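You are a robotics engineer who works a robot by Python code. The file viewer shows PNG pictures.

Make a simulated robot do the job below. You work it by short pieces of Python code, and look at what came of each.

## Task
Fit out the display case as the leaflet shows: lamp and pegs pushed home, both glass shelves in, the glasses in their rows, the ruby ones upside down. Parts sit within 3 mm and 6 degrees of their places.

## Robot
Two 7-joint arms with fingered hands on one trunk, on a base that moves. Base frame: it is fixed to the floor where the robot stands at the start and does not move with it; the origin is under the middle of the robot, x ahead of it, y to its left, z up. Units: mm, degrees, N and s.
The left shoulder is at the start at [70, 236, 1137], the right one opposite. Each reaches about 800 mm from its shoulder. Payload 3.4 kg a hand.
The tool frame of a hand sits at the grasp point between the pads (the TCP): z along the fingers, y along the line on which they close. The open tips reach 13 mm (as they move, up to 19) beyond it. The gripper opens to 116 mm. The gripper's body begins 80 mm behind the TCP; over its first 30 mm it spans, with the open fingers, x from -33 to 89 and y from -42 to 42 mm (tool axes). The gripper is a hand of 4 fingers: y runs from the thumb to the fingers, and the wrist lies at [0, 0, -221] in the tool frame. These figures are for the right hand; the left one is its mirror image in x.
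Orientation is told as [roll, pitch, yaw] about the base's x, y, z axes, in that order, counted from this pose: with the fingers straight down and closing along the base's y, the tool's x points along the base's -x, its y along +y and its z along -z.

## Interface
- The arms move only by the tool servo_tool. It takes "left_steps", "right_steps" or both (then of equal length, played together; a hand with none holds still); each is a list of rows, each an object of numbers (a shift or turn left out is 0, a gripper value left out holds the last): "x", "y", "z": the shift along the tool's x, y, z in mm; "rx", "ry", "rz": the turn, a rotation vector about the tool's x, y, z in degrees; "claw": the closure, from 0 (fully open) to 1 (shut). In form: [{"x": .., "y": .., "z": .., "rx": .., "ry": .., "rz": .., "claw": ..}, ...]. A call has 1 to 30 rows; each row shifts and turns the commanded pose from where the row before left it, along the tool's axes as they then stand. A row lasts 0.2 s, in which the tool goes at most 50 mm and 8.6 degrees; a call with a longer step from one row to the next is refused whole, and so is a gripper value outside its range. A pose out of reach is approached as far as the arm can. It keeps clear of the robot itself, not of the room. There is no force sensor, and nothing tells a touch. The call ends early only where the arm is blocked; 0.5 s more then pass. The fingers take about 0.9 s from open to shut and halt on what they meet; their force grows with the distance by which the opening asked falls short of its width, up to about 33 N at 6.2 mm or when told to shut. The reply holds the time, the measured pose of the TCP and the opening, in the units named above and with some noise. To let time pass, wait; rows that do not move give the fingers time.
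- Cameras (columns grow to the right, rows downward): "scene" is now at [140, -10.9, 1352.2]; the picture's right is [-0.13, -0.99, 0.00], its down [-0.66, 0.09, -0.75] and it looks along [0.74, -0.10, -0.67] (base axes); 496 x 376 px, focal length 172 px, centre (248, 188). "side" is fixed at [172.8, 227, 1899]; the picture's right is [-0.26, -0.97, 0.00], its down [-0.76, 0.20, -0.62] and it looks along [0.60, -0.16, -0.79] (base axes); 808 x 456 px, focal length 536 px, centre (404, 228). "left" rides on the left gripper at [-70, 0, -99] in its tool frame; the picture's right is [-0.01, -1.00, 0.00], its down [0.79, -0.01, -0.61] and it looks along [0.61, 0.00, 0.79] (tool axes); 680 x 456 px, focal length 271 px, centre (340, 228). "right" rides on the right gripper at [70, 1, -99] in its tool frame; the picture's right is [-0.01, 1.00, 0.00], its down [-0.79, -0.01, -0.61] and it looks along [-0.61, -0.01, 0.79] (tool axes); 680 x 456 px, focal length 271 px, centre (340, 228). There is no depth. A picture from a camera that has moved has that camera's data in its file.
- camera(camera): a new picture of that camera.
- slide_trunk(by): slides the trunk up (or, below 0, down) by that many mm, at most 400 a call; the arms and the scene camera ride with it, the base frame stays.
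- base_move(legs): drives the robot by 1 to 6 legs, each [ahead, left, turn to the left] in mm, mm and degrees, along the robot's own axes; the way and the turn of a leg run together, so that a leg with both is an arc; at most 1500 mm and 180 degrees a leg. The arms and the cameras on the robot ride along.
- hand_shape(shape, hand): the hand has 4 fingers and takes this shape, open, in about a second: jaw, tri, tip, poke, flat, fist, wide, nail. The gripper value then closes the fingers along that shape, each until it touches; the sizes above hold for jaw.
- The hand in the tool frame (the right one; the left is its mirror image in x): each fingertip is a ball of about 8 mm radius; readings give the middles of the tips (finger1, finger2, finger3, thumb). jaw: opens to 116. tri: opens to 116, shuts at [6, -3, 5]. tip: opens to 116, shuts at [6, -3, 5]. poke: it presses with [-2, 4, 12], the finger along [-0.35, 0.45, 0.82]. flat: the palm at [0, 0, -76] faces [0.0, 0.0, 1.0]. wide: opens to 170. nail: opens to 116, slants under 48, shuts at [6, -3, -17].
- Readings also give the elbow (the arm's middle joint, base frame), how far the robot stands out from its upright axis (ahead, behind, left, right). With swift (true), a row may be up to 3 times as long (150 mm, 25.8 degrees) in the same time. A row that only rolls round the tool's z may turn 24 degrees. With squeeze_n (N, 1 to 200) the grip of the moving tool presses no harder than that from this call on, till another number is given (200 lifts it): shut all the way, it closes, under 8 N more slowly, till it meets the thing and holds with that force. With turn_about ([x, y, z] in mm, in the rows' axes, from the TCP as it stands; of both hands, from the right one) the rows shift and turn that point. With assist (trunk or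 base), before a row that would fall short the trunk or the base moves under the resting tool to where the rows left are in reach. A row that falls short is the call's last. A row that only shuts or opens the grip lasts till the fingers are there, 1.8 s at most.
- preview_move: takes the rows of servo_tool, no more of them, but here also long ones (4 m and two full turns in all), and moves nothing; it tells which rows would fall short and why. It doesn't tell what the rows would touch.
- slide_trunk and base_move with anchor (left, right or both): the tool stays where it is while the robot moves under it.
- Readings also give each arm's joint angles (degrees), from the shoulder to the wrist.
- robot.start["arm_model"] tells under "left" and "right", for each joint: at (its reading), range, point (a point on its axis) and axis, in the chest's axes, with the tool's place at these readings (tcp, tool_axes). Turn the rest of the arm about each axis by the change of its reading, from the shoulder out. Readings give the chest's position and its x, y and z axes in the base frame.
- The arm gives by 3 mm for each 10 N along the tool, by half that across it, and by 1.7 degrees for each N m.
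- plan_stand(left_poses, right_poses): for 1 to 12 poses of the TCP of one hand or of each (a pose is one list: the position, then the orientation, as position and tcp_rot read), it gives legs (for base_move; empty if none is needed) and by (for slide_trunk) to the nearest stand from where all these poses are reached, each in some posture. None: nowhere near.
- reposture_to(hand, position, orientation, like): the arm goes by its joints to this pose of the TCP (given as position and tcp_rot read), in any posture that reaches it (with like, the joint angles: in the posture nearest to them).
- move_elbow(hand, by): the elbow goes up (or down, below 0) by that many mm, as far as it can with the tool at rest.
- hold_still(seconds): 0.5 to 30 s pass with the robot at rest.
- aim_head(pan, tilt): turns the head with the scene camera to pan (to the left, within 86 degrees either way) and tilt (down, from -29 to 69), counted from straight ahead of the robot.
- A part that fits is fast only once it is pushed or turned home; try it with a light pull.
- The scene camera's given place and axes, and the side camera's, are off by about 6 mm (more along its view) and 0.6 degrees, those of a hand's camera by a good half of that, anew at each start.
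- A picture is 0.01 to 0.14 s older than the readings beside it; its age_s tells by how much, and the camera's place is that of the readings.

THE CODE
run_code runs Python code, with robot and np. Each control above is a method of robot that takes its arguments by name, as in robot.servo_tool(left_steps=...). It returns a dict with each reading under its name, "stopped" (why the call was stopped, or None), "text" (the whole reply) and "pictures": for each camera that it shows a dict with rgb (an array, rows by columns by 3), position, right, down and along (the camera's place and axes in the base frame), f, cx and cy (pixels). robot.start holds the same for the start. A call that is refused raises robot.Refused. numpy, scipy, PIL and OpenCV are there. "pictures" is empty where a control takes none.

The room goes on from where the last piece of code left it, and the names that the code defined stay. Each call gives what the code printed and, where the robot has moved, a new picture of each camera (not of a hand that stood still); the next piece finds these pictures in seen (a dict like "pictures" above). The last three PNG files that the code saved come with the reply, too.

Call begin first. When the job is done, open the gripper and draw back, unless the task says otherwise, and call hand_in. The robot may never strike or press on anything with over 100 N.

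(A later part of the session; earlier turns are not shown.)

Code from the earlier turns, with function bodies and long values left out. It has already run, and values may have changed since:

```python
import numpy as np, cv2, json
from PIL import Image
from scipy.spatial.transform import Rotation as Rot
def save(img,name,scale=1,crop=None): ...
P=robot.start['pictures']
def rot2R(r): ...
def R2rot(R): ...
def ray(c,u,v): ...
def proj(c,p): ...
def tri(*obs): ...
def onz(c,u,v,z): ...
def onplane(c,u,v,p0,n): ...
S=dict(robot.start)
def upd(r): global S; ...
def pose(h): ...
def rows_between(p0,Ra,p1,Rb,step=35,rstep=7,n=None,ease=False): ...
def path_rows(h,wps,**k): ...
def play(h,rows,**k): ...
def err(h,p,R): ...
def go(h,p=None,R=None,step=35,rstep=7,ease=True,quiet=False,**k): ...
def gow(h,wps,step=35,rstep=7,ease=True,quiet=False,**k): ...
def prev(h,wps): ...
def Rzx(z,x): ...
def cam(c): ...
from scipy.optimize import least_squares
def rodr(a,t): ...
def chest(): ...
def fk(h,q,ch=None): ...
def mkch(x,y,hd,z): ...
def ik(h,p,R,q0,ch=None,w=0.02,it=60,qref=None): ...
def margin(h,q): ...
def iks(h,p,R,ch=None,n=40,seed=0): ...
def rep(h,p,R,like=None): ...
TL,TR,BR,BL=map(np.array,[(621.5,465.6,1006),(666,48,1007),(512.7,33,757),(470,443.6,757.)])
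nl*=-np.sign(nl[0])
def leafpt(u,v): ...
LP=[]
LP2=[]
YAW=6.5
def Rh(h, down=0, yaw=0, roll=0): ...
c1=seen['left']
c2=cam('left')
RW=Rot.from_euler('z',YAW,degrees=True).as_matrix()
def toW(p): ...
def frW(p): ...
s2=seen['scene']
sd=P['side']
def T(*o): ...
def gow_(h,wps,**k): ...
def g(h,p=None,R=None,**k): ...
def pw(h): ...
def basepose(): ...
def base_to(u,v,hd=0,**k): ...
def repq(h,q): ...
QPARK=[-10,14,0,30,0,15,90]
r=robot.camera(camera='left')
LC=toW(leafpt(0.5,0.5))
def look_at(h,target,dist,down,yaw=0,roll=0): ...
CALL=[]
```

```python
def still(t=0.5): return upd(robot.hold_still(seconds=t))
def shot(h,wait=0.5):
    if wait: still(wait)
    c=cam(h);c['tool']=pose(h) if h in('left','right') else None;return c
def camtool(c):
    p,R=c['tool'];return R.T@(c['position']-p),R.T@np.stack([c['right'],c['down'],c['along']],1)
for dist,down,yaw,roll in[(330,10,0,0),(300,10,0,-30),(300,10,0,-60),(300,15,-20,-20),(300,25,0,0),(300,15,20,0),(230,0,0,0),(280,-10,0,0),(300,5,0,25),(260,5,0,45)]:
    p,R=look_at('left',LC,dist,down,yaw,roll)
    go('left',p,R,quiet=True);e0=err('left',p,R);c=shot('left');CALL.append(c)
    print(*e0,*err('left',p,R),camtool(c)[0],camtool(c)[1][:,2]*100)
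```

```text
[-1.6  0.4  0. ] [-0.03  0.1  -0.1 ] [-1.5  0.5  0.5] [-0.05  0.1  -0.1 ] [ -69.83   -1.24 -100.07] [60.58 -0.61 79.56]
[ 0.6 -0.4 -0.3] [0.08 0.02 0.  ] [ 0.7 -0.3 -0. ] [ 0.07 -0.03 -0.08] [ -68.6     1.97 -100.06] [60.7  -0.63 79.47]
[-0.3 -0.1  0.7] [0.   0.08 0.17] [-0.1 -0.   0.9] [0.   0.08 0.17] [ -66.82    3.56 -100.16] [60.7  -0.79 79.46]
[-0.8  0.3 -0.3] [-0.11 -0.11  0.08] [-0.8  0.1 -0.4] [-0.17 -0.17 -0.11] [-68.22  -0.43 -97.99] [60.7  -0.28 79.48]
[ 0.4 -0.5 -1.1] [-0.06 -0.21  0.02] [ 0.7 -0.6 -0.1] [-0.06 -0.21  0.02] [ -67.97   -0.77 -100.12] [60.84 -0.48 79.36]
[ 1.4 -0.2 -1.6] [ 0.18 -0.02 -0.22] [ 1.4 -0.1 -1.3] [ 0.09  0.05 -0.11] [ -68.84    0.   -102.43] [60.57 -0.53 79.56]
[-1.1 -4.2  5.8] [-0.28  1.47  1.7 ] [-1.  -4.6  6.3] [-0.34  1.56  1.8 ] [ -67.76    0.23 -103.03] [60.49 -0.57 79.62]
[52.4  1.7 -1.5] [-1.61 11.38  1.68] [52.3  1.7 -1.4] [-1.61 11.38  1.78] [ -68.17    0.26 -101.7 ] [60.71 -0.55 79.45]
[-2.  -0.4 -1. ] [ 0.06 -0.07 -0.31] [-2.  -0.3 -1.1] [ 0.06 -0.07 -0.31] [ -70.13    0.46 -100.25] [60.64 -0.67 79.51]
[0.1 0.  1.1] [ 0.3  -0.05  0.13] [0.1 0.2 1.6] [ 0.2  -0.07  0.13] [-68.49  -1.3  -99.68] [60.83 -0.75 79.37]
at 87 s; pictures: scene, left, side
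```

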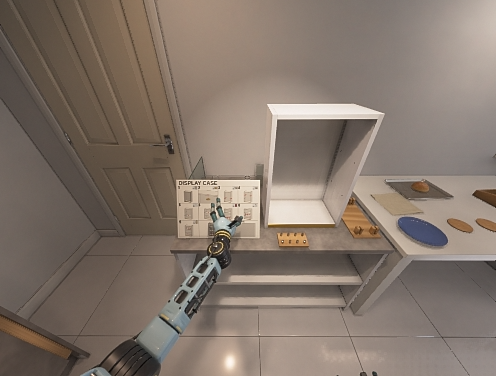

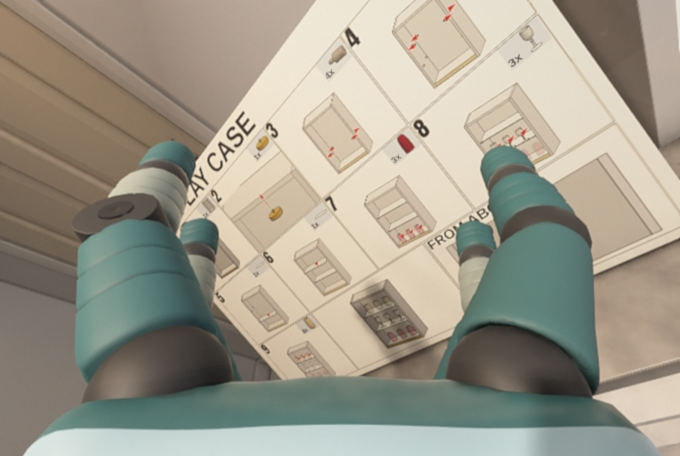

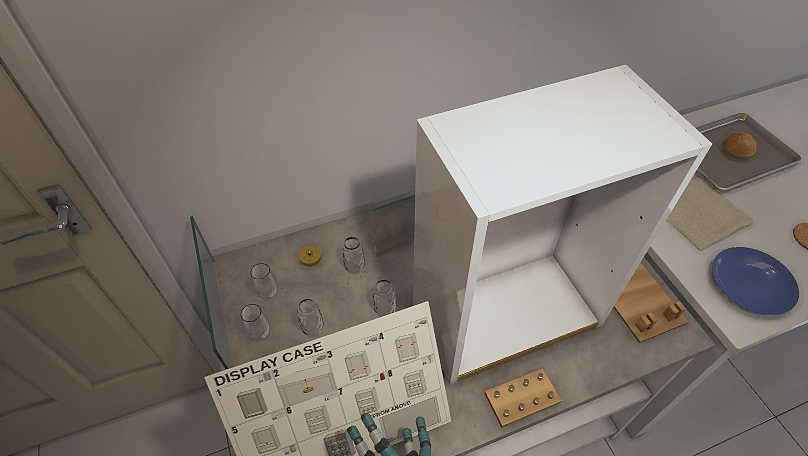

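```python
KNOWN=set(robot.start.keys())
def upd(r):
    for k,v in r.items():
        if k in KNOWN and k!='pictures': S[k]=v
        elif k not in KNOWN: print('!!',k,':',v)
    if r.get('stopped'): print('STOPPED:',r['stopped'])
    return r
def CR(c): 
    R=np.stack([c['right'],c['down'],c['along']],1);U,_,V=np.linalg.svd(R);return U@V
def handmask(h):
    m=np.full((456,680),255,np.uint8)
    for poly in([(130,135),(200,135),(205,210),(228,215),(228,330),(255,370),(440,365),(447,215),(475,210),(470,138),(545,138),(605,220),(610,400),(680,456),(0,456),(60,390),(60,200)],):
        cv2.fillPoly(m,[np.array(poly,np.int32)],0)
    return m
ex=(TR-TL)/np.linalg.norm(TR-TL);ey=np.cross(ex,nl);ey*=-np.sign(ey[2])
SC=2.0
def rect(c,O,ex,ey,W=430,H=300,SC=2.0,interp=cv2.INTER_CUBIC,img=None):
    xs,ys=np.meshgrid(np.arange(int(W*SC))/SC,np.arange(int(H*SC))/SC)
    uv=proj(c,O+xs[...,None]*ex+ys[...,None]*ey).astype(np.float32)
    return cv2.remap(c['rgb'] if img is None else img,uv[...,0],uv[...,1],interp),uv
def hp(im):
    g=cv2.cvtColor(im,cv2.COLOR_RGB2GRAY).astype(np.float32);g=np.log(g+5)
    return cv2.GaussianBlur(g,(0,0),1.2)-cv2.GaussianBlur(g,(0,0),7)
def tracks(views,refs,h):
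    Rs=[rect(c,TL,ex,ey) for c in views];Hs=[hp(r[0]) for r in Rs]
    Ms=[rect(c,TL,ex,ey,img=handmask(h),interp=cv2.INTER_NEAREST)[0] for c in views]
    obs=[];n=0
    for ri in refs:
        m=cv2.erode(Ms[ri],np.ones((55,55),np.uint8));m[:35]=0;m[-45:]=0;m[:,:35]=0;m[:,-45:]=0
        pts=cv2.goodFeaturesToTrack(Hs[ri],70,0.02,28,mask=m,blockSize=15)
        for (x,y) in pts[:,0].astype(int):
            t=Hs[ri][y-20:y+21,x-20:x+21];o=[]
            for j in range(len(views)):
                x0,y0=max(0,x-50),max(0,y-50);w=Hs[j][y0:y+51,x0:x+51]
                s=cv2.matchTemplate(w,t,cv2.TM_CCOEFF_NORMED);_,mx,_,(a,b)=cv2.minMaxLoc(s)
                if mx<0.85 or a in(0,s.shape[1]-1) or b in(0,s.shape[0]-1):continue
                da=(s[b,a-1]-s[b,a+1])/(2*(s[b,a-1]-2*s[b,a]+s[b,a+1]));db=(s[b-1,a]-s[b+1,a])/(2*(s[b-1,a]-2*s[b,a]+s[b+1,a]))
                X,Y=x0+a+20,y0+b+20
                if Ms[j][Y-20:Y+21,X-20:X+21].min()==0:continue
                o.append((j,n,*proj(views[j],TL+(X+da)/SC*ex+(Y+db)/SC*ey)))
            if len(o)>=4: obs+=o;n+=1
    return np.array(obs),n
VL=CALL+LP+LP2
obs,n=tracks(VL,[0,6,10,14],'left');print(n,len(obs),np.bincount(obs[:,0].astype(int)))
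def corrected(c,x):
    R=CR(c);d=dict(c);d['position']=c['position']+R@x[:3];R=R@Rot.from_rotvec(np.radians(x[3:6])).as_matrix()
    d['right'],d['down'],d['along']=R.T
    if len(x)>6: d['f']=c['f']*(1+x[6]/100)
    return d
def ba(views,obs,n,per=None,nx=6):
    J=obs[:,0].astype(int);K=obs[:,1].astype(int)
    def pts_res(x):
        cs=[corrected(c,x[:nx]) for c in views]
        if per: cs=[corrected(c,x[nx+6*i:nx+6*i+6]) for i,c in enumerate(cs)]
        Rm=np.array([CR(c) for c in cs])[J];O=np.array([c['position'] for c in cs])[J];f=np.array([c['f'] for c in cs])[J]
        d=np.einsum('nij,nj->ni',Rm,np.c_[(obs[:,2]-340)/f,(obs[:,3]-228)/f,np.ones(len(J))]);d/=np.linalg.norm(d,axis=1)[:,None]
        M=np.eye(3)-d[:,:,None]*d[:,None,:];A=np.zeros((n,3,3));b=np.zeros((n,3));np.add.at(A,K,M);np.add.at(b,K,np.einsum('nij,nj->ni',M,O))
        X=np.linalg.solve(A,b[...,None])[...,0];q=np.einsum('nji,nj->ni',Rm,X[K]-O)
        return X,np.c_[340+f*q[:,0]/q[:,2]-obs[:,2],228+f*q[:,1]/q[:,2]-obs[:,3]]
    def res(x):
        r=[pts_res(x)[1].ravel()/0.3,x[:3]/4,x[3:6]/0.5]
        if per: r.append((x[nx:].reshape(-1,6)/per).ravel()*3)
        return np.concatenate(r)
    s=least_squares(res,np.zeros(nx+(6*len(views) if per else 0)),loss='soft_l1')
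    X,e=pts_res(s.x);return s.x,X,e
x,X,e=ba(VL,obs,n);print(x,np.median(abs(e)),[round(float(np.sqrt(np.median((e[obs[:,0]==j]**2).sum(1)))),2) for j in range(len(VL))])
x7,X,e=ba(VL,obs,n,nx=7);print(x7,np.median(abs(e)))
```

```text
178 1888 [162 161 144 155 133 152 153 154 153 142  93  30  50  61  85  60]
[-0.    3.46  5.58 -0.46  0.55 -0.15] 0.47838221234523814 [1.22, 0.76, 0.44, 1.14, 0.8, 0.45, 1.43, 0.49, 0.56, 1.11, 0.9, 2.14, 1.1, 1.47, 1.63, 0.23]
[-0.01  3.43  5.24 -0.47  0.56 -0.16  0.2 ] 0.4770926843854113
at 87 s; pictures: none, as the robot has not moved
```

```python
xp,X,e=ba(VL,obs,n,per=np.array([1,1,1,.1,.1,.1]));print(xp[:6],np.median(abs(e)))
for i,c in enumerate(VL):
    d=xp[6+6*i:12+6*i];s=''
    if 'tool' in c:
        cc=corrected(corrected(c,xp[:6]),d);p,R=c['tool']
        s=(R.T@(cc['position']-p),np.degrees(Rot.from_matrix(R.T@CR(cc)).as_euler('xyz')))
    print(i,CR(c)@d[:3],d[3:],*s)
Xc=X.mean(0);U,sv,V=np.linalg.svd(X-Xc);print(V[2]@RW,np.std((X-Xc)@V[2]),toW(Xc))
for i in range(6):
    r=still(1.0);c=cam('left');print(S['left_position'],S['left_tcp_rot'],c['position'],S['left_joint angles'],S['robot x, y, heading'],S['chest position'])
```

```text
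Traceback (most recent call last):
  File "code18", line 2, in <module>
    xp,X,e=ba(VL,obs,n,per=np.array([1,1,1,.1,.1,.1]));print(xp[:6],np.median(abs(e)))
           ~~^^^^^^^^^^^^^^^^^^^^^^^^^^^^^^^^^^^^^^^^^
  File "code17", line 65, in ba
    s=least_squares(res,np.zeros(nx+(6*len(views) if per else 0)),loss='soft_l1')
                                                     ^^^
ValueError: The truth value of an array with more than one element is ambiguous. Use a.any() or a.all()
at 87 s; pictures: none, as the robot has not moved
```

```python
xp,X,e=ba(VL,obs,n,per=[1,1,1,.1,.1,.1]);print(xp[:6],np.median(abs(e)))
for i,c in enumerate(VL):
    d=xp[6+6*i:12+6*i];s=''
    if 'tool' in c:
        cc=corrected(corrected(c,xp[:6]),d);p,R=c['tool']
        s=(R.T@(cc['position']-p),np.degrees(Rot.from_matrix(R.T@CR(cc)).as_euler('xyz')))
    print(i,CR(c)@d[:3],d[3:],*s)
Xc=X.mean(0);U,sv,V=np.linalg.svd(X-Xc);print(V[2]@RW,np.std((X-Xc)@V[2]),toW(Xc))
for i in range(6):
    r=still(1.0);c=cam('left');print(S['left_position'],S['left_tcp_rot'],c['position'],S['left_joint angles'],S['robot x, y, heading'],S['chest position'])
```

```text
[ 0.74  3.97  5.07 -0.36  0.45 -0.09] 0.03784818573305415
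0 [ 0.23  0.39 -1.86] [-0.04 -0.02  0.05] [-61.82  -1.69 -97.85] [-37.69   0.34 -90.84]
1 [-0.21 -0.9  -0.41] [-0.03  0.    0.05] [-61.55   0.61 -98.68] [-37.76   0.25 -91.01]
2 [-0.08  0.02  0.3 ] [-0.01 -0.    0.  ] [-60.77   2.52 -98.67] [-37.74   0.42 -90.93]
3 [-1.3   0.53 -0.32] [-0.01  0.02  0.  ] [-61.46  -0.81 -97.63] [-37.73   0.11 -90.89]
4 [ 0.48 -0.07  0.21] [ 0.04  0.05 -0.05] [-62.13  -1.7  -98.17] [-37.79   0.31 -90.86]
5 [ 0.44  0.49 -0.52] [ 0.    0.01 -0.05] [ -62.26   -0.55 -100.07] [-37.64   0.31 -90.83]
6 [ 0.97 -0.25  0.89] [-0.   -0.    0.04] [ -62.45   -0.96 -100.48] [-37.59   0.33 -90.85]
7 [-0.32 -0.5   0.21] [0.02 0.01 0.01] [ -62.16   -0.99 -100.47] [-37.72   0.32 -90.85]
8 [-0.02 -0.4  -0.38] [-0.01  0.04  0.  ] [-63.74  -0.87 -98.66] [-37.7    0.4  -90.91]
9 [-0.08 -0.98  1.24] [ 0.07 -0.01  0.02] [-63.82  -1.92 -98.36] [-37.76   0.41 -90.89]
10 [-0.53 -0.64  0.43] [-0.   -0.05  0.03]
11 [0.43 0.19 0.74] [ 0.02 -0.02 -0.02]
12 [0.84 0.64 0.  ] [ 0.02 -0.   -0.01]
13 [-0.31  0.84 -0.27] [-0.01 -0.05 -0.01]
14 [-0.66  0.32 -0.32] [-0.03 -0.02 -0.06]
15 [ 0.42 -0.13 -0.24] [-0.    0.03 -0.02]
[-0.87  0.    0.5 ] 0.3472700391331294 [599.3 195.4 881.4]
[475.3, 172.4, 955.3] [83.1, -44.6, -78.5] [ 386.4  112.2 1011. ] [22.8, 0.1, -28.5, 71.3, -65.7, -27.4, 122.1] [-204.1, 3.6, 6.6] [-202.1, 1.4, 1236.9]
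[475.3, 172.5, 955.3] [83.1, -44.6, -78.5] [ 386.4  112.2 1011. ] [22.8, 0.1, -28.5, 71.3, -65.7, -27.4, 122.1] [-204.1, 3.6, 6.6] [-202.1, 1.4, 1236.9]
[475.3, 172.4, 955.3] [83.1, -44.6, -78.5] [ 386.4  112.2 1011. ] [22.8, 0.1, -28.5, 71.3, -65.7, -27.4, 122.1] [-204.1, 3.6, 6.6] [-202.1, 1.4, 1236.9]
[475.3, 172.5, 955.3] [83.1, -44.6, -78.5] [ 386.4  112.2 1011. ] [22.8, 0.1, -28.5, 71.3, -65.7, -27.4, 122.1] [-204.1, 3.6, 6.6] [-202.1, 1.4, 1236.9]
[475.3, 172.5, 955.3] [83.1, -44.6, -78.5] [ 386.4  112.2 1011. ] [22.8, 0.1, -28.5, 71.3, -65.7, -27.4, 122.1] [-204.1, 3.6, 6.6] [-202.1, 1.4, 1236.9]
[475.3, 172.5, 955.3] [83.1, -44.6, -78.5] [ 386.4  112.2 1011. ] [22.8, 0.1, -28.5, 71.3, -65.7, -27.4, 122.1] [-204.1, 3.6, 6.6] [-202.1, 1.4, 1236.9]
at 93 s; pictures: scene, side
```

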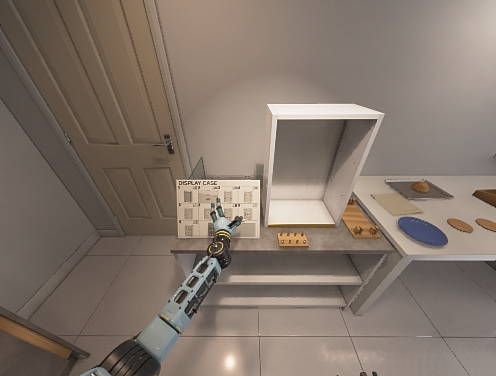

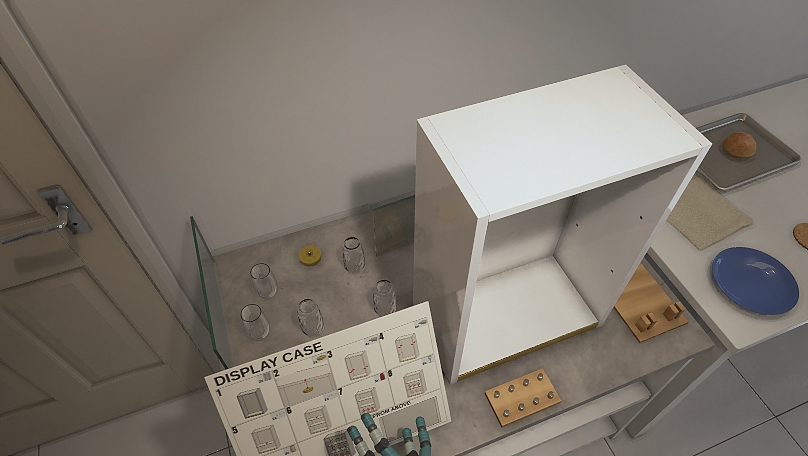

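```python
CORR={'left':xp[:6].copy()}
ts=[];
for i,c in enumerate(CALL):
    cc=corrected(corrected(c,xp[:6]),xp[6+6*i:12+6*i]);p,R=c['tool'];ts.append((R.T@(cc['position']-p),R.T@CR(cc)))
MOUNT={'left':(np.mean([t[0] for t in ts],0),Rot.from_matrix([t[1] for t in ts]).mean().as_matrix())}
print(MOUNT)
def toolcam(h,c=None):
    t,R=MOUNT[h];d=dict(position=t,right=R[:,0],down=R[:,1],along=R[:,2],f=271.,cx=340.,cy=228.)
    if c is not None:d['rgb']=c['rgb']
    return d
def overlay(c,name,scale=2,crop=None,pts=(),lines=(),balls=(),gain=1):
    a=c['rgb'];x0,y0=(crop[0],crop[1]) if crop else (0,0)
    if crop:a=a[crop[1]:crop[3],crop[0]:crop[2]]
    a=cv2.resize(np.ascontiguousarray(a),None,fx=scale,fy=scale,interpolation=cv2.INTER_CUBIC)
    if gain!=1:
        lo,hi=np.percentile(a,[0.2,99.8]);a=np.clip((a.astype(float)-lo)/(hi-lo)*255,0,255).astype(np.uint8)
    def px(p):
        u=(proj(c,p)-[x0,y0])*scale-0.5;return tuple(int(v) for v in np.clip(np.round(u*8),-1e6,1e6))
    for p in pts: cv2.circle(a,px(p),2*8,(255,0,0),1,cv2.LINE_AA,3)
    for L in lines:
        for p,q in zip(L[:-1],L[1:]):
            if min((np.array(p)-c['position'])@c['along'],(np.array(q)-c['position'])@c['along'])>5: cv2.line(a,px(p),px(q),(0,255,0),1,cv2.LINE_AA,3)
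    for p,r in balls:
        z=(np.array(p)-c['position']);d=np.linalg.norm(z);z=z/d;e1=np.cross(z,[0.3,0.5,0.8]);e1/=np.linalg.norm(e1);e2=np.cross(z,e1)
        L=[p+r*(np.cos(t)*e1+np.sin(t)*e2) for t in np.linspace(0,2*np.pi,30)]
        for p1,q in zip(L[:-1],L[1:]): cv2.line(a,px(p1),px(q),(255,255,0),1,cv2.LINE_AA,3)
    Image.fromarray(a).save(name)
overlay(toolcam('left',CALL[0]),'a.png',3,(100,110,580,300),balls=[(np.array(p),8) for p in S['left_fingertips']])
upd(robot.servo_tool(left_steps=[dict(z=-30),dict(z=-30),dict(claw=0.9)]));c=shot('left');print(S['left_fingertips'],S['left_opening'])
overlay(toolcam('left',c),'b.png',3,(160,110,520,400),balls=[(np.array(p),8) for p in S['left_fingertips']])
```

```text
{'left': (array([-62.22,  -0.63, -98.9 ]), array([[-0.02,  0.79,  0.61],
       [-1.  , -0.01, -0.01],
       [-0.01, -0.61,  0.79]]))}
!! left joints allow a turn about the tool's z of : [360.0, -50.0]
[[-19.0, 14.1, 4.5], [19.2, 13.0, 4.8], [19.5, -13.3, 4.8], [-19.5, -13.5, 5.0]] 11.5
at 97 s; pictures: scene, left, side, a.png, b.png
```

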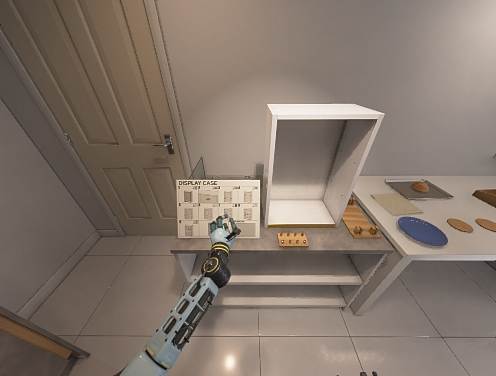

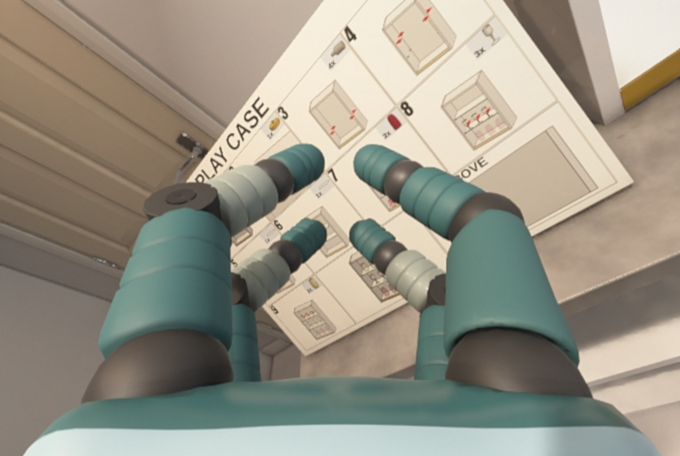

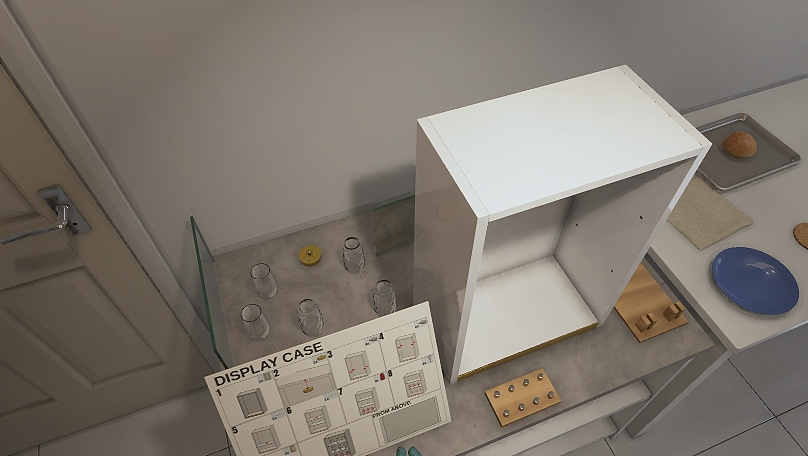

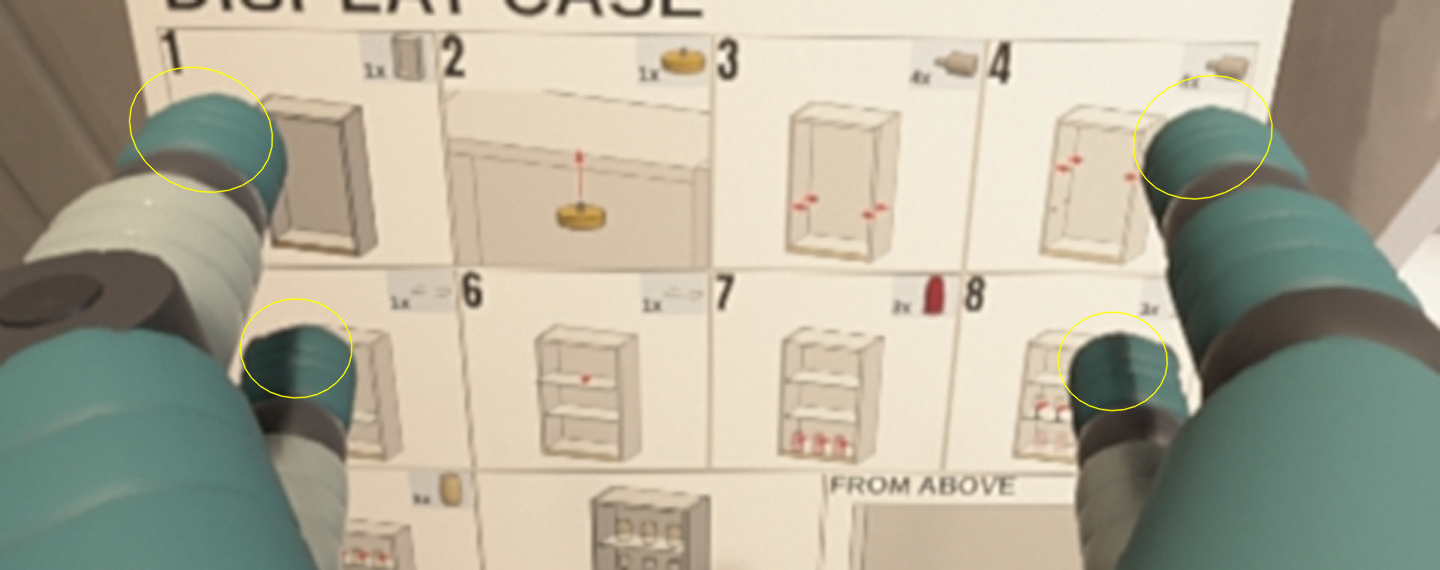

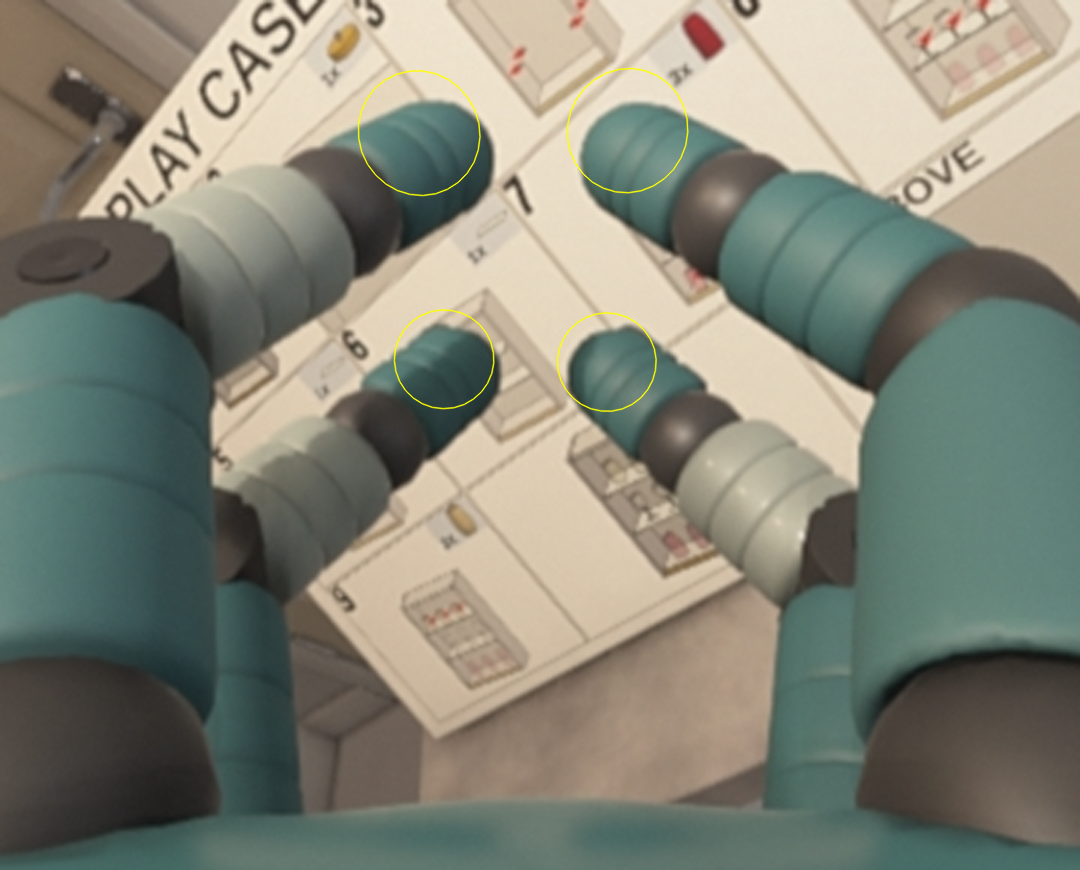

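```python
# reference templates on the leaflet, from the bundle-adjusted views
VLc=[corrected(corrected(c,xp[:6]),xp[6+6*i:12+6*i]) for i,c in enumerate(VL)]
nL=V[2]*-np.sign(V[2][0]);exL=ex-nL*(ex@nL);exL/=np.linalg.norm(exL);eyL=np.cross(exL,nL);eyL*=-np.sign(eyL[2]);OL=TL-nL*((TL-Xc)@nL)
acc=0;wt=0
for c in VLc:
    im,uv=rect(c,OL,exL,eyL);m=cv2.erode(rect(c,OL,exL,eyL,img=handmask('left'),interp=cv2.INTER_NEAREST)[0],np.ones((15,15),np.uint8))/255.
    w=cv2.GaussianBlur(m,(0,0),3)*m*(np.hypot(*np.gradient(uv[...,0]))*np.hypot(*np.gradient(uv[...,1])))**2
    acc=acc+hp(im)*w;wt=wt+w
REF=(acc/(wt+1e-9)).astype(np.float32)
m=np.zeros(REF.shape,np.uint8);m[35:-55,35:-55]=255
RP=cv2.goodFeaturesToTrack(REF,120,0.02,24,mask=m,blockSize=15)[:,0].astype(int)
def pnp(c,X,uv,prior=None):
    def res(x):
        r=((proj(corrected(c,x),X)-uv)/0.15).ravel()
        return r if prior is None else np.r_[r,x/np.array(prior)]
    s=least_squares(res,np.zeros(6),loss='soft_l1');cc=corrected(c,s.x)
    return cc,np.median(np.linalg.norm(proj(cc,X)-uv,axis=1))
def leafpose(c,mask=None,sr=50):
    for it in range(2):
        H=hp(rect(c,OL,exL,eyL)[0]);M=rect(c,OL,exL,eyL,img=handmask('left') if mask is None else mask,interp=cv2.INTER_NEAREST)[0];Xs=[];U=[]
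        for x,y in RP:
            t=REF[y-20:y+21,x-20:x+21];x0,y0=max(0,x-sr),max(0,y-sr);s=cv2.matchTemplate(H[y0:y+sr+1,x0:x+sr+1],t,cv2.TM_CCOEFF_NORMED);_,mx,_,(a,b)=cv2.minMaxLoc(s)
            if mx<0.8 or a in(0,s.shape[1]-1) or b in(0,s.shape[0]-1):continue
            da=(s[b,a-1]-s[b,a+1])/(2*(s[b,a-1]-2*s[b,a]+s[b,a+1]));db=(s[b-1,a]-s[b+1,a])/(2*(s[b-1,a]-2*s[b,a]+s[b+1,a]));A,B=x0+a+20,y0+b+20
            if M[B-20:B+21,A-20:A+21].min()==0:continue
            Xs.append(OL+x/SC*exL+y/SC*eyL);U.append(proj(c,OL+(A+da)/SC*exL+(B+db)/SC*eyL))
        c,e=pnp(c,np.array(Xs),np.array(U))
    return c,e,len(Xs)
CMD={}
def sync(h): CMD[h]=pose(h)
def dr(h,p=None,R=None,step=35,rstep=7,ease=True,**k):
    p0,Ra=CMD[h];p=p0 if p is None else np.array(p,float);R=Ra if R is None else R
    r=play(h,rows_between(p0,Ra,p,R,step,rstep,ease=ease),**k);CMD[h]=(p,R);return r
upd(robot.servo_tool(left_steps=[dict(claw=0)]))
g('left',[450,170,1000],Rh('left',15))
sync('left');CAL2=[];p0=frW([450,170,1000])
for down,yaw,roll in[(15,0,0),(15,0,-45),(15,0,-90),(30,0,-130),(15,-25,-80),(15,25,-80),(15,0,-40),(45,0,0),(15,25,0),(15,-25,0),(0,0,0),(10,0,35),(15,0,0)]:
    dr('left',p0,Rh('left',down,yaw,roll));c=shot('left');c['cmd']=CMD['left'];c['q']=S['left_joint angles']
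    try:
        cc,e,nn=leafpose(c);CAL2.append((c,cc));print((down,yaw,roll),*err('left',*CMD['left']),'cam given-true',c['position']-cc['position'],round(e,2),nn)
    except Exception as ex_: print(ex_)
```

```text
!! left joints allow a turn about the tool's z of : [360.0, -50.0]
!! left joints allow a turn about the tool's z of : [360.0, -30.0]
left at [428.0, 218.9, 1000.1] err [ 0.1 -0.9  0.1] [-0.24  0.07  0.23] q [13.5, 2.5, -18.2, 98.9, -22.7, -40.6, 118.9] open 115.8
!! left joints allow a turn about the tool's z of : [360.0, -30.0]
(15, 0, 0) [ 0.1 -0.4 -0.4] [-0.22  0.07  0.03] cam given-true [1.31 1.75 6.62] 0.07 66
!! left joints allow a turn about the tool's z of : [360.0, 0.0]
(15, 0, -45) [ 0.3 -0.5  0. ] [ 0.03  0.03 -0.46] cam given-true [-0.64  4.71  4.96] 0.12 55
!! left hand out of reach, approached as far as the arm can : row 6 (row 6: the arm would meet the robot's body; short by 0.0 mm and 6.0 degrees)
!! left joints allow a turn about the tool's z of : [360.0, 0.0]
(15, 0, -90) [-0.3  1.5  0.4] [17.81  2.04 -4.83] cam given-true [-2.36  5.33  2.44] 0.1 45
!! left hand out of reach, approached as far as the arm can : row 2 (row 2: the arm would meet the robot's body; short by 0.0 mm and 4.0 degrees)
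!! left joints allow a turn about the tool's z of : [360.0, 0.0]
(30, 0, -130) [-0.3  1.6  0.4] [ 55.43  -7.44 -22.5 ] cam given-true [-2.37  5.37  2.41] 0.1 45
!! left joints allow a turn about the tool's z of : [360.0, -90.0]
(15, -25, -80) [ 0.1 -0.1  0.1] [ 55.41  -7.68 -22.47] cam given-true [1.88 3.6  6.14] 0.11 37
!! left hand out of reach, approached as far as the arm can : row 8 (row 8: the arm would meet the robot's body; short by 0.0 mm and 3.0 degrees)
!! left joints allow a turn about the tool's z of : [360.0, -30.0]
(15, 25, -80) [ 0.  -0.1  0.5] [ 56.12  -2.99 -31.35] cam given-true [-1.78  3.99  5.45] 0.06 55
!! left joints allow a turn about the tool's z of : [360.0, -130.0]
(15, 0, -40) [ 0.4  1.5 -0.4] [ 56.17  -2.91 -30.81] cam given-true [-0.96 -1.55  6.93] 0.05 59
!! left joints allow a turn about the tool's z of : [320.0, -120.0]
(45, 0, 0) [ 1.3  0.1 -0.7] [ 56.18  -2.98 -31.15] cam given-true [ 1.85 -5.22  3.04] 0.07 69
!! left joints allow a turn about the tool's z of : [360.0, -140.0]
(15, 25, 0) [ 1.  -0.1  0.3] [ 56.17  -2.97 -31.37] cam given-true [-1.04 -2.89  3.22] 0.08 58
!! left joints allow a turn about the tool's z of : [340.0, -180.0]
(15, -25, 0) [ 0.4  1.4 -0.6] [ 56.06  -3.14 -31.05] cam given-true [-1.17 -3.33  3.25] 0.09 67
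!! left joints allow a turn about the tool's z of : [360.0, -200.0]
(0, 0, 0) [ 0.1  0.4 -0.5] [ 56.38  -3.05 -31.07] cam given-true [-2.64 -3.6   4.38] 0.06 55
!! left joints allow a turn about the tool's z of : [320.0, -220.0]
(10, 0, 35) [-1.3  1.2  0.1] [ 56.14  -2.98 -31.13] cam given-true [-2.48 -3.78  0.7 ] 0.07 50
!! left joints allow a turn about the tool's z of : [350.0, -160.0]
(15, 0, 0) [-1.6  0.6  0.3] [ 56.18  -2.96 -31.2 ] cam given-true [-1.15 -3.91  3.02] 0.08 74
at 133 s; pictures: scene, left, side
```

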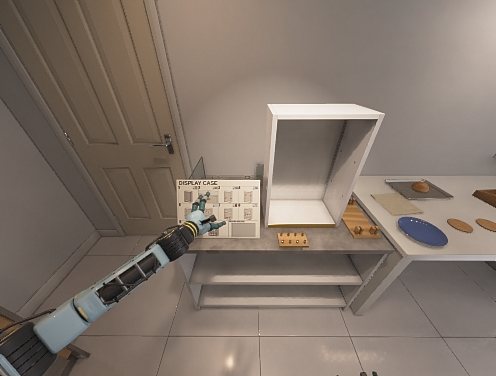

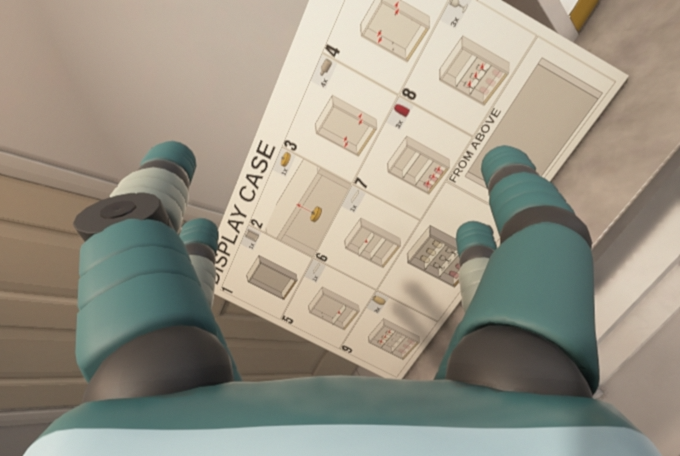

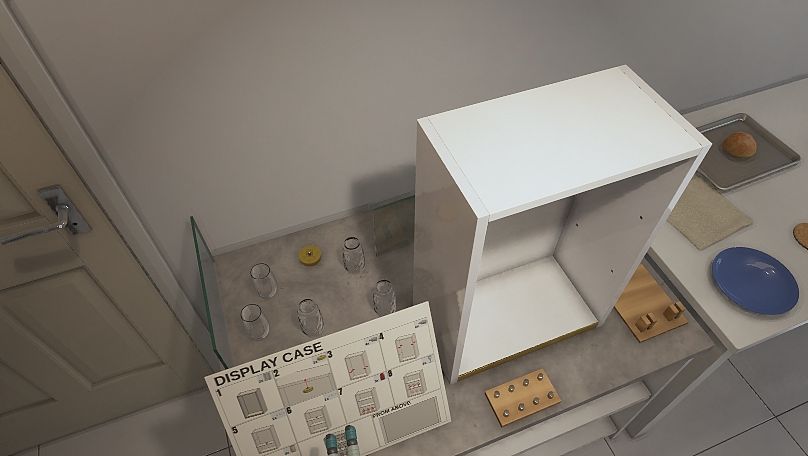

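```python
class Short(Exception): pass
def upd(r):
    global LASTBAD
    LASTBAD=None
    for k,v in r.items():
        if k in KNOWN and k!='pictures': S[k]=v
        elif k not in KNOWN and 'joints allow' not in k:
            print('!!',k,':',v)
            if 'reach' in k or 'short' in k: LASTBAD=k
    if r.get('stopped'): print('STOPPED:',r['stopped']);LASTBAD=r['stopped']
    return r
def play(h,rows,**k):
    for i in range(0,len(rows),30):
        r=upd(robot.servo_tool(**{h+'_steps':rows[i:i+30]},**k))
        if LASTBAD:
            sync(h);print(h,'now at W',pw(h),'q',S[h+'_joint angles']);raise Short(LASTBAD)
    return r
sync('left')
A=np.vstack([np.c_[CR(cc),-np.eye(3)] for c,cc in CAL2]);b=-np.concatenate([cc['position'] for c,cc in CAL2])
s=np.linalg.lstsq(A,b,rcond=None)[0];print('tcp in cam',s[:3],'world',s[3:]-p0,'res',(A@s-b).reshape(-1,3).round(1).T,np.sqrt(np.diag(np.linalg.inv(A.T@A))))
Rm=Rot.from_matrix([c['tool'][1].T@CR(cc) for c,cc in CAL2]).mean().as_matrix();print('cam in tool',-Rm@s[:3],Rm,MOUNT['left'][1])
# with tool readings
b2=np.concatenate([c['tool'][0]-cc['position'] for c,cc in CAL2]);s2_=np.linalg.lstsq(A,b2,rcond=None)[0];print(-Rm@s2_[:3],s2_[3:],(A@s2_-b2).reshape(-1,3).round(1).T)
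b3=np.concatenate([c['position']-cc['position'] for c,cc in CAL2]);s3=np.linalg.lstsq(A,b3,rcond=None)[0];print(-s3[:3],-Rm@s3[:3],s3[3:],(A@s3-b3).reshape(-1,3).round(1).T)
print(np.mean([camtool(c)[0] for c,cc in CAL2],0))
```

```text
tcp in cam [ -1.19  -9.03 117.35] world [-0.72 -1.02 -1.23] res [[-0.2 -0.  -0.8 -0.8  0.2  0.1  0.6  0.3  0.4  0.3 -0.1  0.2 -0.3]
 [ 0.1 -0.1  0.7  0.7 -0.7 -0.7  0.3 -0.4 -0.5  0.2  0.1  0.3 -0. ]
 [-0.4  0.2  0.4  0.3 -0.6 -0.2 -0.9  0.3  0.3 -0.2 -0.1  0.3  0.4]] [0.34 0.59 0.9  0.97 0.34 0.47]
cam in tool [-64.67   0.37 -98.35] [[-0.02  0.79  0.61]
 [-1.   -0.01 -0.01]
 [-0.01 -0.61  0.79]] [[-0.02  0.79  0.61]
 [-1.   -0.01 -0.01]
 [-0.01 -0.61  0.79]]
[-64.51   0.8  -97.95] [-1.17 -1.75 -1.07] [[-0.1 -0.1 -0.3 -0.3  0.2  0.1  0.2 -1.  -0.6 -0.3 -0.3  1.4  1.2]
 [ 0.8  1.  -0.1 -0.1 -0.1 -0.2 -0.8 -0.2  0.  -0.6  0.4 -0.1 -0.1]
 [ 0.1  0.5  0.4  0.3 -0.4 -0.5 -0.5  0.8 -0.4  0.2  0.  -0.3 -0.2]]
[0.   3.35 5.1 ] [ 5.77 -0.1   1.99] [-0.65 -0.78 -0.29] [[-1.1 -0.   0.9  1.   0.2 -0.1  0.8 -0.3 -0.5 -0.1 -0.1 -0.3 -0.3]
 [-0.9  0.1  0.8  0.7 -1.  -0.5  0.8  0.7 -0.9 -0.3  0.8 -0.5  0.2]
 [-0.2 -0.3  0.1  0.1 -0.2 -0.3 -0.8  0.2  0.5  0.8 -0.5 -0.1  0.8]]
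[ -69.98    0.2  -100.16]
at 133 s; pictures: none, as the robot has not moved
```

```python
Rrot=Rot.from_matrix([CR(c).T@CR(cc) for c,cc in CAL2]).mean().as_rotvec(degrees=True);print(Rrot)
CORR['left']=np.r_[0,3.35,5.1,Rrot];MOUNT['left']=(np.array([-64.6,0.5,-98.2]),Rm)
# ---- from here on everything is in the frame W (base frame turned by YAW)
OL=(OL+[0.8,1.0,0.8])@RW;exL=exL@RW;eyL=eyL@RW;nL=nL@RW
def camW(c):
    d=dict(c)
    for k in('position','right','down','along'): d[k]=np.array(c[k],float)@RW
    return d
def pose(h): return np.array(S[h+'_position'],float)@RW,RW.T@rot2R(S[h+'_tcp_rot'])
def chest(): return np.array(S['chest position'],float)@RW,RW.T@np.array(S['chest axes'],float).T
def Rh(h,down=0,yaw=0,roll=0):
    R=rot2R([0,-90+down,yaw])
    if h=='right': R=R@Rot.from_euler('z',180,degrees=True).as_matrix()
    return R@Rot.from_euler('z',roll,degrees=True).as_matrix()
def rep(h,p,R,like=None):
    k=dict(hand=h,position=[float(x) for x in RW@np.array(p,float)],orientation=[float(x) for x in R2rot(RW@R)])
    if like is not None:k['like']=[float(x) for x in like]
    r=upd(robot.reposture_to(**k));sync(h);print(h,'at',pose(h)[0],'err',*err(h,np.array(p),R),'q',S[h+'_joint angles']); return r
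def repq(h,q):
    p,R,_,_=fk(h,q);return rep(h,p,R,q)
def cam(c): return camW(robot.camera(camera=c)['pictures'][c])
def fixcam(c,h):
    if h not in CORR: return c
    raw=c;c=corrected(c,CORR[h]);c['raw']={k:v for k,v in raw.items()}
    if h in MOUNT:
        p,R=pose(h);c['position']=(c['position']+p+R@MOUNT[h][0])/2
    return c
def shot(h,wait=0.5):
    if wait: still(wait)
    c=fixcam(cam(h),h);c['tool']=pose(h) if h in('left','right') else None;c['cmd']=CMD.get(h);c['h']=h;return c
def mv(h,p=None,R=None,step=35,rstep=7,ease=True,quiet=False,d=None,fuse=True,**k):
    # absolute move from the tracked commanded pose; d = relative shift in W
    p0,Ra=CMD[h]
    if d is not None:p=p0+np.array(d,float)
    p=p0 if p is None else np.array(p,float);R=Ra if R is None else R
    r=play(h,rows_between(p0,Ra,p,R,step,rstep,ease=ease),**k);CMD[h]=(p,R)
    e=err(h,p,R)
    if not quiet: print(h,'->',p,'err',*e,'q',np.round(S[h+'_joint angles']).astype(int),'open',S[h+'_opening'])
    return r
def resync(h,a=0.5):
    p,R=CMD[h];pp,RR=pose(h);CMD[h]=(p+a*(pp-p),Rot.from_rotvec(a*Rot.from_matrix(RR@R.T).as_rotvec()).as_matrix()@R)
def claw(h,v,n=0,**k):
    r=play(h,[dict(claw=float(v))]+[dict(x=0)]*n,**k);print(h,'opening',S[h+'_opening'],np.array(S[h+'_fingertips']).round(1).tolist());return r
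def base_to(u,v,hd=0,**k):
    b=basepose();a=np.radians(b[2]);d=np.array([u-b[0],v-b[1]]);legs=[]
    if np.linalg.norm(d)>2: legs.append([float(d[0]*np.cos(a)+d[1]*np.sin(a)),float(-d[0]*np.sin(a)+d[1]*np.cos(a)),0])
    if abs(hd-b[2])>0.9: legs.append([0,0,float(hd-b[2])])
    if legs: upd(robot.base_move(legs=legs,**k))
    sync('left');sync('right');print('base',basepose(),'stands out',S['stands out'])
    if LASTBAD: raise Short(LASTBAD)
def trunk_to(z,**k):
    while abs(z-S['chest position'][2])>4:
        upd(robot.slide_trunk(by=float(np.clip(z-S['chest position'][2],-400,400)),**k))
        if LASTBAD:break
    sync('left');sync('right');print('chest',chest()[0])
    if LASTBAD: raise Short(LASTBAD)
def pw(h): return pose(h)[0]
def look_at(h,target,dist,down,yaw=0,roll=0):
    R=Rh(h,down,yaw,roll);sx=-1 if h=='left' else 1
    return np.array(target,float)-R@np.array([-sx*0.61,0,0.79])*dist-R@np.array([sx*68,0,-99]),R
sync('left');sync('right')
mv('left',[400,300,1020],Rh('left',15,0,20))
repq('left',[5,25,-15,85,0,0,90]);repq('left',QPARK)
base_to(-200,380)
q,e=ik('right',[450,170,1000],Rh('right',15),[13.5,12,-18,99,-22,-40,119]);print(q,e)
repq('right',[0,20,-15,90,0,0,90]);repq('right',q)
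```

```text
[-0.37  0.52 -0.11]
left -> [ 400.  300. 1020.] err [ 0.2 -0.4 -0.4] [ 0.03 -0.07 -0.06] q [  6  39 -17 115  -5 -41 116] open 115.8
left at [426.64 283.53 911.  ] err [0.3 0.8 0.6] [-0.12  0.06 -0.16] q [4.5, 25.4, -14.9, 85.8, -4.1, -0.2, 94.5]
left at [ 53.1  433.37 507.8 ] err [ 0.2 -0.2  0.3] [-0.08 -0.19 -0.09] q [-10.4, 14.6, -2.0, 30.5, 4.0, 15.1, 88.1]
base [-199.4  383.4    0.6] stands out [291.0, 263.0, 486.0, 488.0]
[ 12.48  15.24 -15.48 101.42 -11.84 -38.95 119.85] 0.019837615285614438
right at [403.77 181.76 907.  ] err [0.5 0.4 1.2] [-0.11  0.19 -0.1 ] q [-0.8, 20.2, -14.6, 91.3, 2.1, -0.6, 87.9]
right at [449.94 171.77 999.9 ] err [-0.7  0.2  0.6] [0.1  0.16 0.11] q [12.2, 15.5, -15.4, 102.2, -11.3, -39.4, 119.6]
at 146 s; pictures: scene, right, left, side
```

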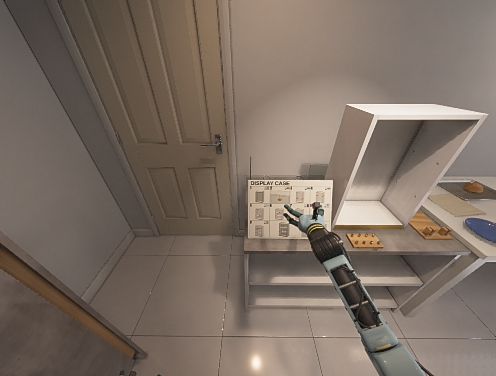

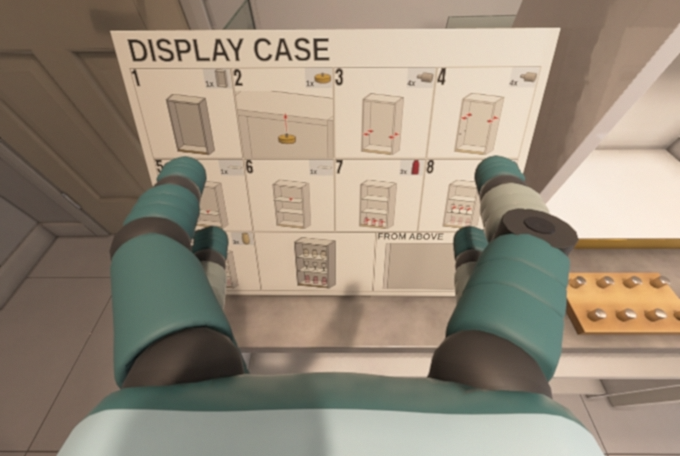

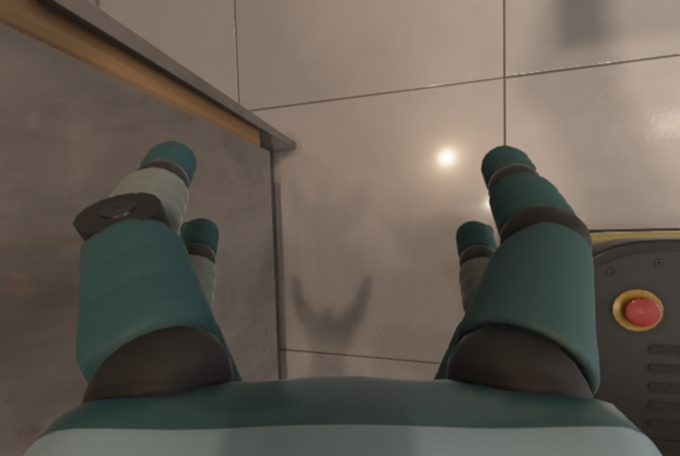

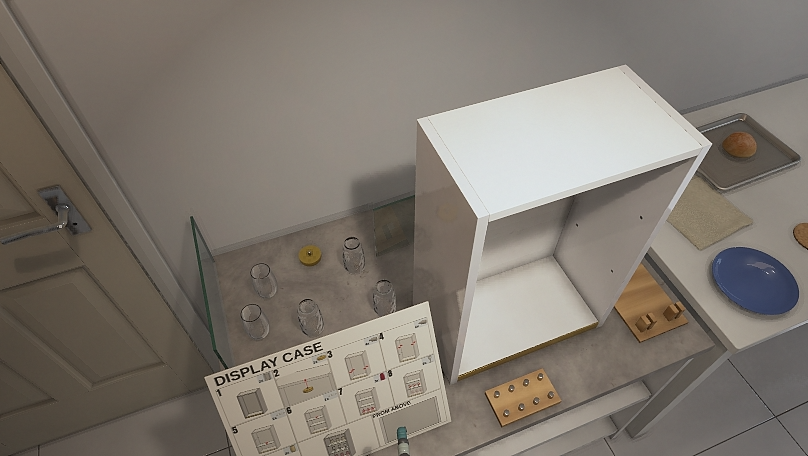

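```python
print('cabinet corner',onz(camW(seen['left']),296,145,0),onz(camW(seen['left']),272,150,0),onz(camW(seen['left']),282,370,0))
CAL3=[];p0=np.array([450,170,1000.]);mk=np.roll(handmask('left'),8,0)
for down,yaw,roll in[(15,0,0),(15,0,35),(15,-25,0),(15,25,0),(45,0,0),(0,0,0),(15,0,-45),(15,0,-90),(15,25,-90),(15,-25,-90),(40,0,-90),(30,0,-135),(15,0,-60),(15,0,0)]:
    mv('right',p0,Rh('right',down,yaw,roll),quiet=True);c=shot('right')
    try:
        cc,e,nn=leafpose(c,mk);CAL3.append((c,cc));print((down,yaw,roll),*err('right',*CMD['right']),'cam given-true',c['position']-cc['position'],round(e,2),nn)
    except Exception as ex_: print(ex_)
A=np.vstack([np.c_[CR(cc),-np.eye(3)] for c,cc in CAL3]);b=-np.concatenate([cc['position'] for c,cc in CAL3])
Rm=Rot.from_matrix([c['tool'][1].T@CR(cc) for c,cc in CAL3]).mean().as_matrix()
s=np.linalg.lstsq(A,b,rcond=None)[0];print(-Rm@s[:3],s[3:]-p0,(A@s-b).reshape(-1,3).std(0))
b2=np.concatenate([c['tool'][0]-cc['position'] for c,cc in CAL3]);s2_=np.linalg.lstsq(A,b2,rcond=None)[0];print(-Rm@s2_[:3],s2_[3:],(A@s2_-b2).reshape(-1,3).std(0))
b3=np.concatenate([c['position']-cc['position'] for c,cc in CAL3]);s3=np.linalg.lstsq(A,b3,rcond=None)[0];print(-s3[:3],-Rm@s3[:3],s3[3:],(A@s3-b3).reshape(-1,3).std(0))
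print(np.mean([camtool(c)[0] for c,cc in CAL3],0))
Rrot=Rot.from_matrix([CR(c).T@CR(cc) for c,cc in CAL3]).as_rotvec(degrees=True);print(Rrot.T)
```

```text
cabinet corner [ 232.28 1017.4     0.  ] [ 225.65 1081.7     0.  ] [-332.96 1075.51    0.  ]
(15, 0, 0) [ 1.3  0.7 -0.5] [-0.03  0.2   0.1 ] cam given-true [0.74 2.31 0.56] 0.07 67
(15, 0, 35) [ 0.  -1.1 -1. ] [-0.08 -0.06 -0.15] cam given-true [ 1.72  3.31 -0.04] 0.07 75
(15, -25, 0) [1.3 0.1 0.1] [-0.09  0.04 -0.09] cam given-true [ 2.42  2.32 -0.26] 0.06 59
(15, 25, 0) [ 1.3  0.9 -0.1] [-0.16  0.04 -0.38] cam given-true [1.5  3.8  0.05] 0.09 71
(45, 0, 0) [0.2 0.  0.3] [ 0.07 -0.3  -0.03] cam given-true [-0.02  2.59 -1.2 ] 0.11 51
(0, 0, 0) [ 1.1  0.1 -0.7] [-0.27 -0.13 -0.3 ] cam given-true [2.18 2.59 1.24] 0.09 59
(15, 0, -45) [ 0.6  0.2 -0.2] [-0.01 -0.11  0.21] cam given-true [ 1.19  1.93 -0.24] 0.12 57
(15, 0, -90) [ 1.3 -0.4 -0.4] [-0.2 -0.3 -0.1] cam given-true [ 0.82  0.43 -0.83] 0.11 44
(15, 25, -90) [ 0.7 -0.5 -0.8] [-0.19 -0.31 -0.1 ] cam given-true [ 1.55  1.71 -1.33] 0.08 55
(15, -25, -90) [ 0.7 -0.8 -1.2] [-0.14  0.18 -0.2 ] cam given-true [-0.05 -1.46 -1.04] 0.12 32
(40, 0, -90) [ 1.  -1.2 -1.7] [ 0.1 -0.1 -0.3] cam given-true [ 0.89 -0.36 -1.74] 0.13 47
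(30, 0, -135) [ 1.2 -0.9 -1.9] [-0.02 -0.04 -0.35] cam given-true [ 2.15 -0.85 -1.33] 0.07 48
(15, 0, -60) [ 1.1 -1.2 -0.8] [-0.06  0.11 -0.25] cam given-true [ 1.2   1.57 -2.14] 0.12 48
(15, 0, 0) [ 0.3 -0.1  0.4] [ 0.05 -0.1  -0.21] cam given-true [1.64 2.77 0.59] 0.07 64
[  71.1     1.9  -100.84] [-0.32 -0.94 -1.15] [0.36 0.5  0.37]
[  71.03    2.44 -101.44] [-0.72 -0.35 -0.9 ] [0.4  0.48 0.38]
[ 1.7   1.32 -3.09] [ 0.84  1.73 -3.24] [ 1.29 -1.08 -1.54] [0.57 0.41 0.57]
[  70.52    0.3  -100.22]
[[-0.32 -0.5  -0.33 -0.36 -0.48 -0.43 -0.39 -0.5  -0.3  -0.45 -0.39 -0.28 -0.5  -0.4 ]
 [-0.23 -0.09 -0.23 -0.29 -0.23 -0.16 -0.26 -0.38 -0.48 -0.26 -0.47 -0.33 -0.39 -0.18]
 [-0.34 -0.33 -0.37 -0.34 -0.39 -0.42 -0.42 -0.55 -0.46 -0.56 -0.52 -0.53 -0.53 -0.37]]
at 185 s; pictures: scene, right, side
```

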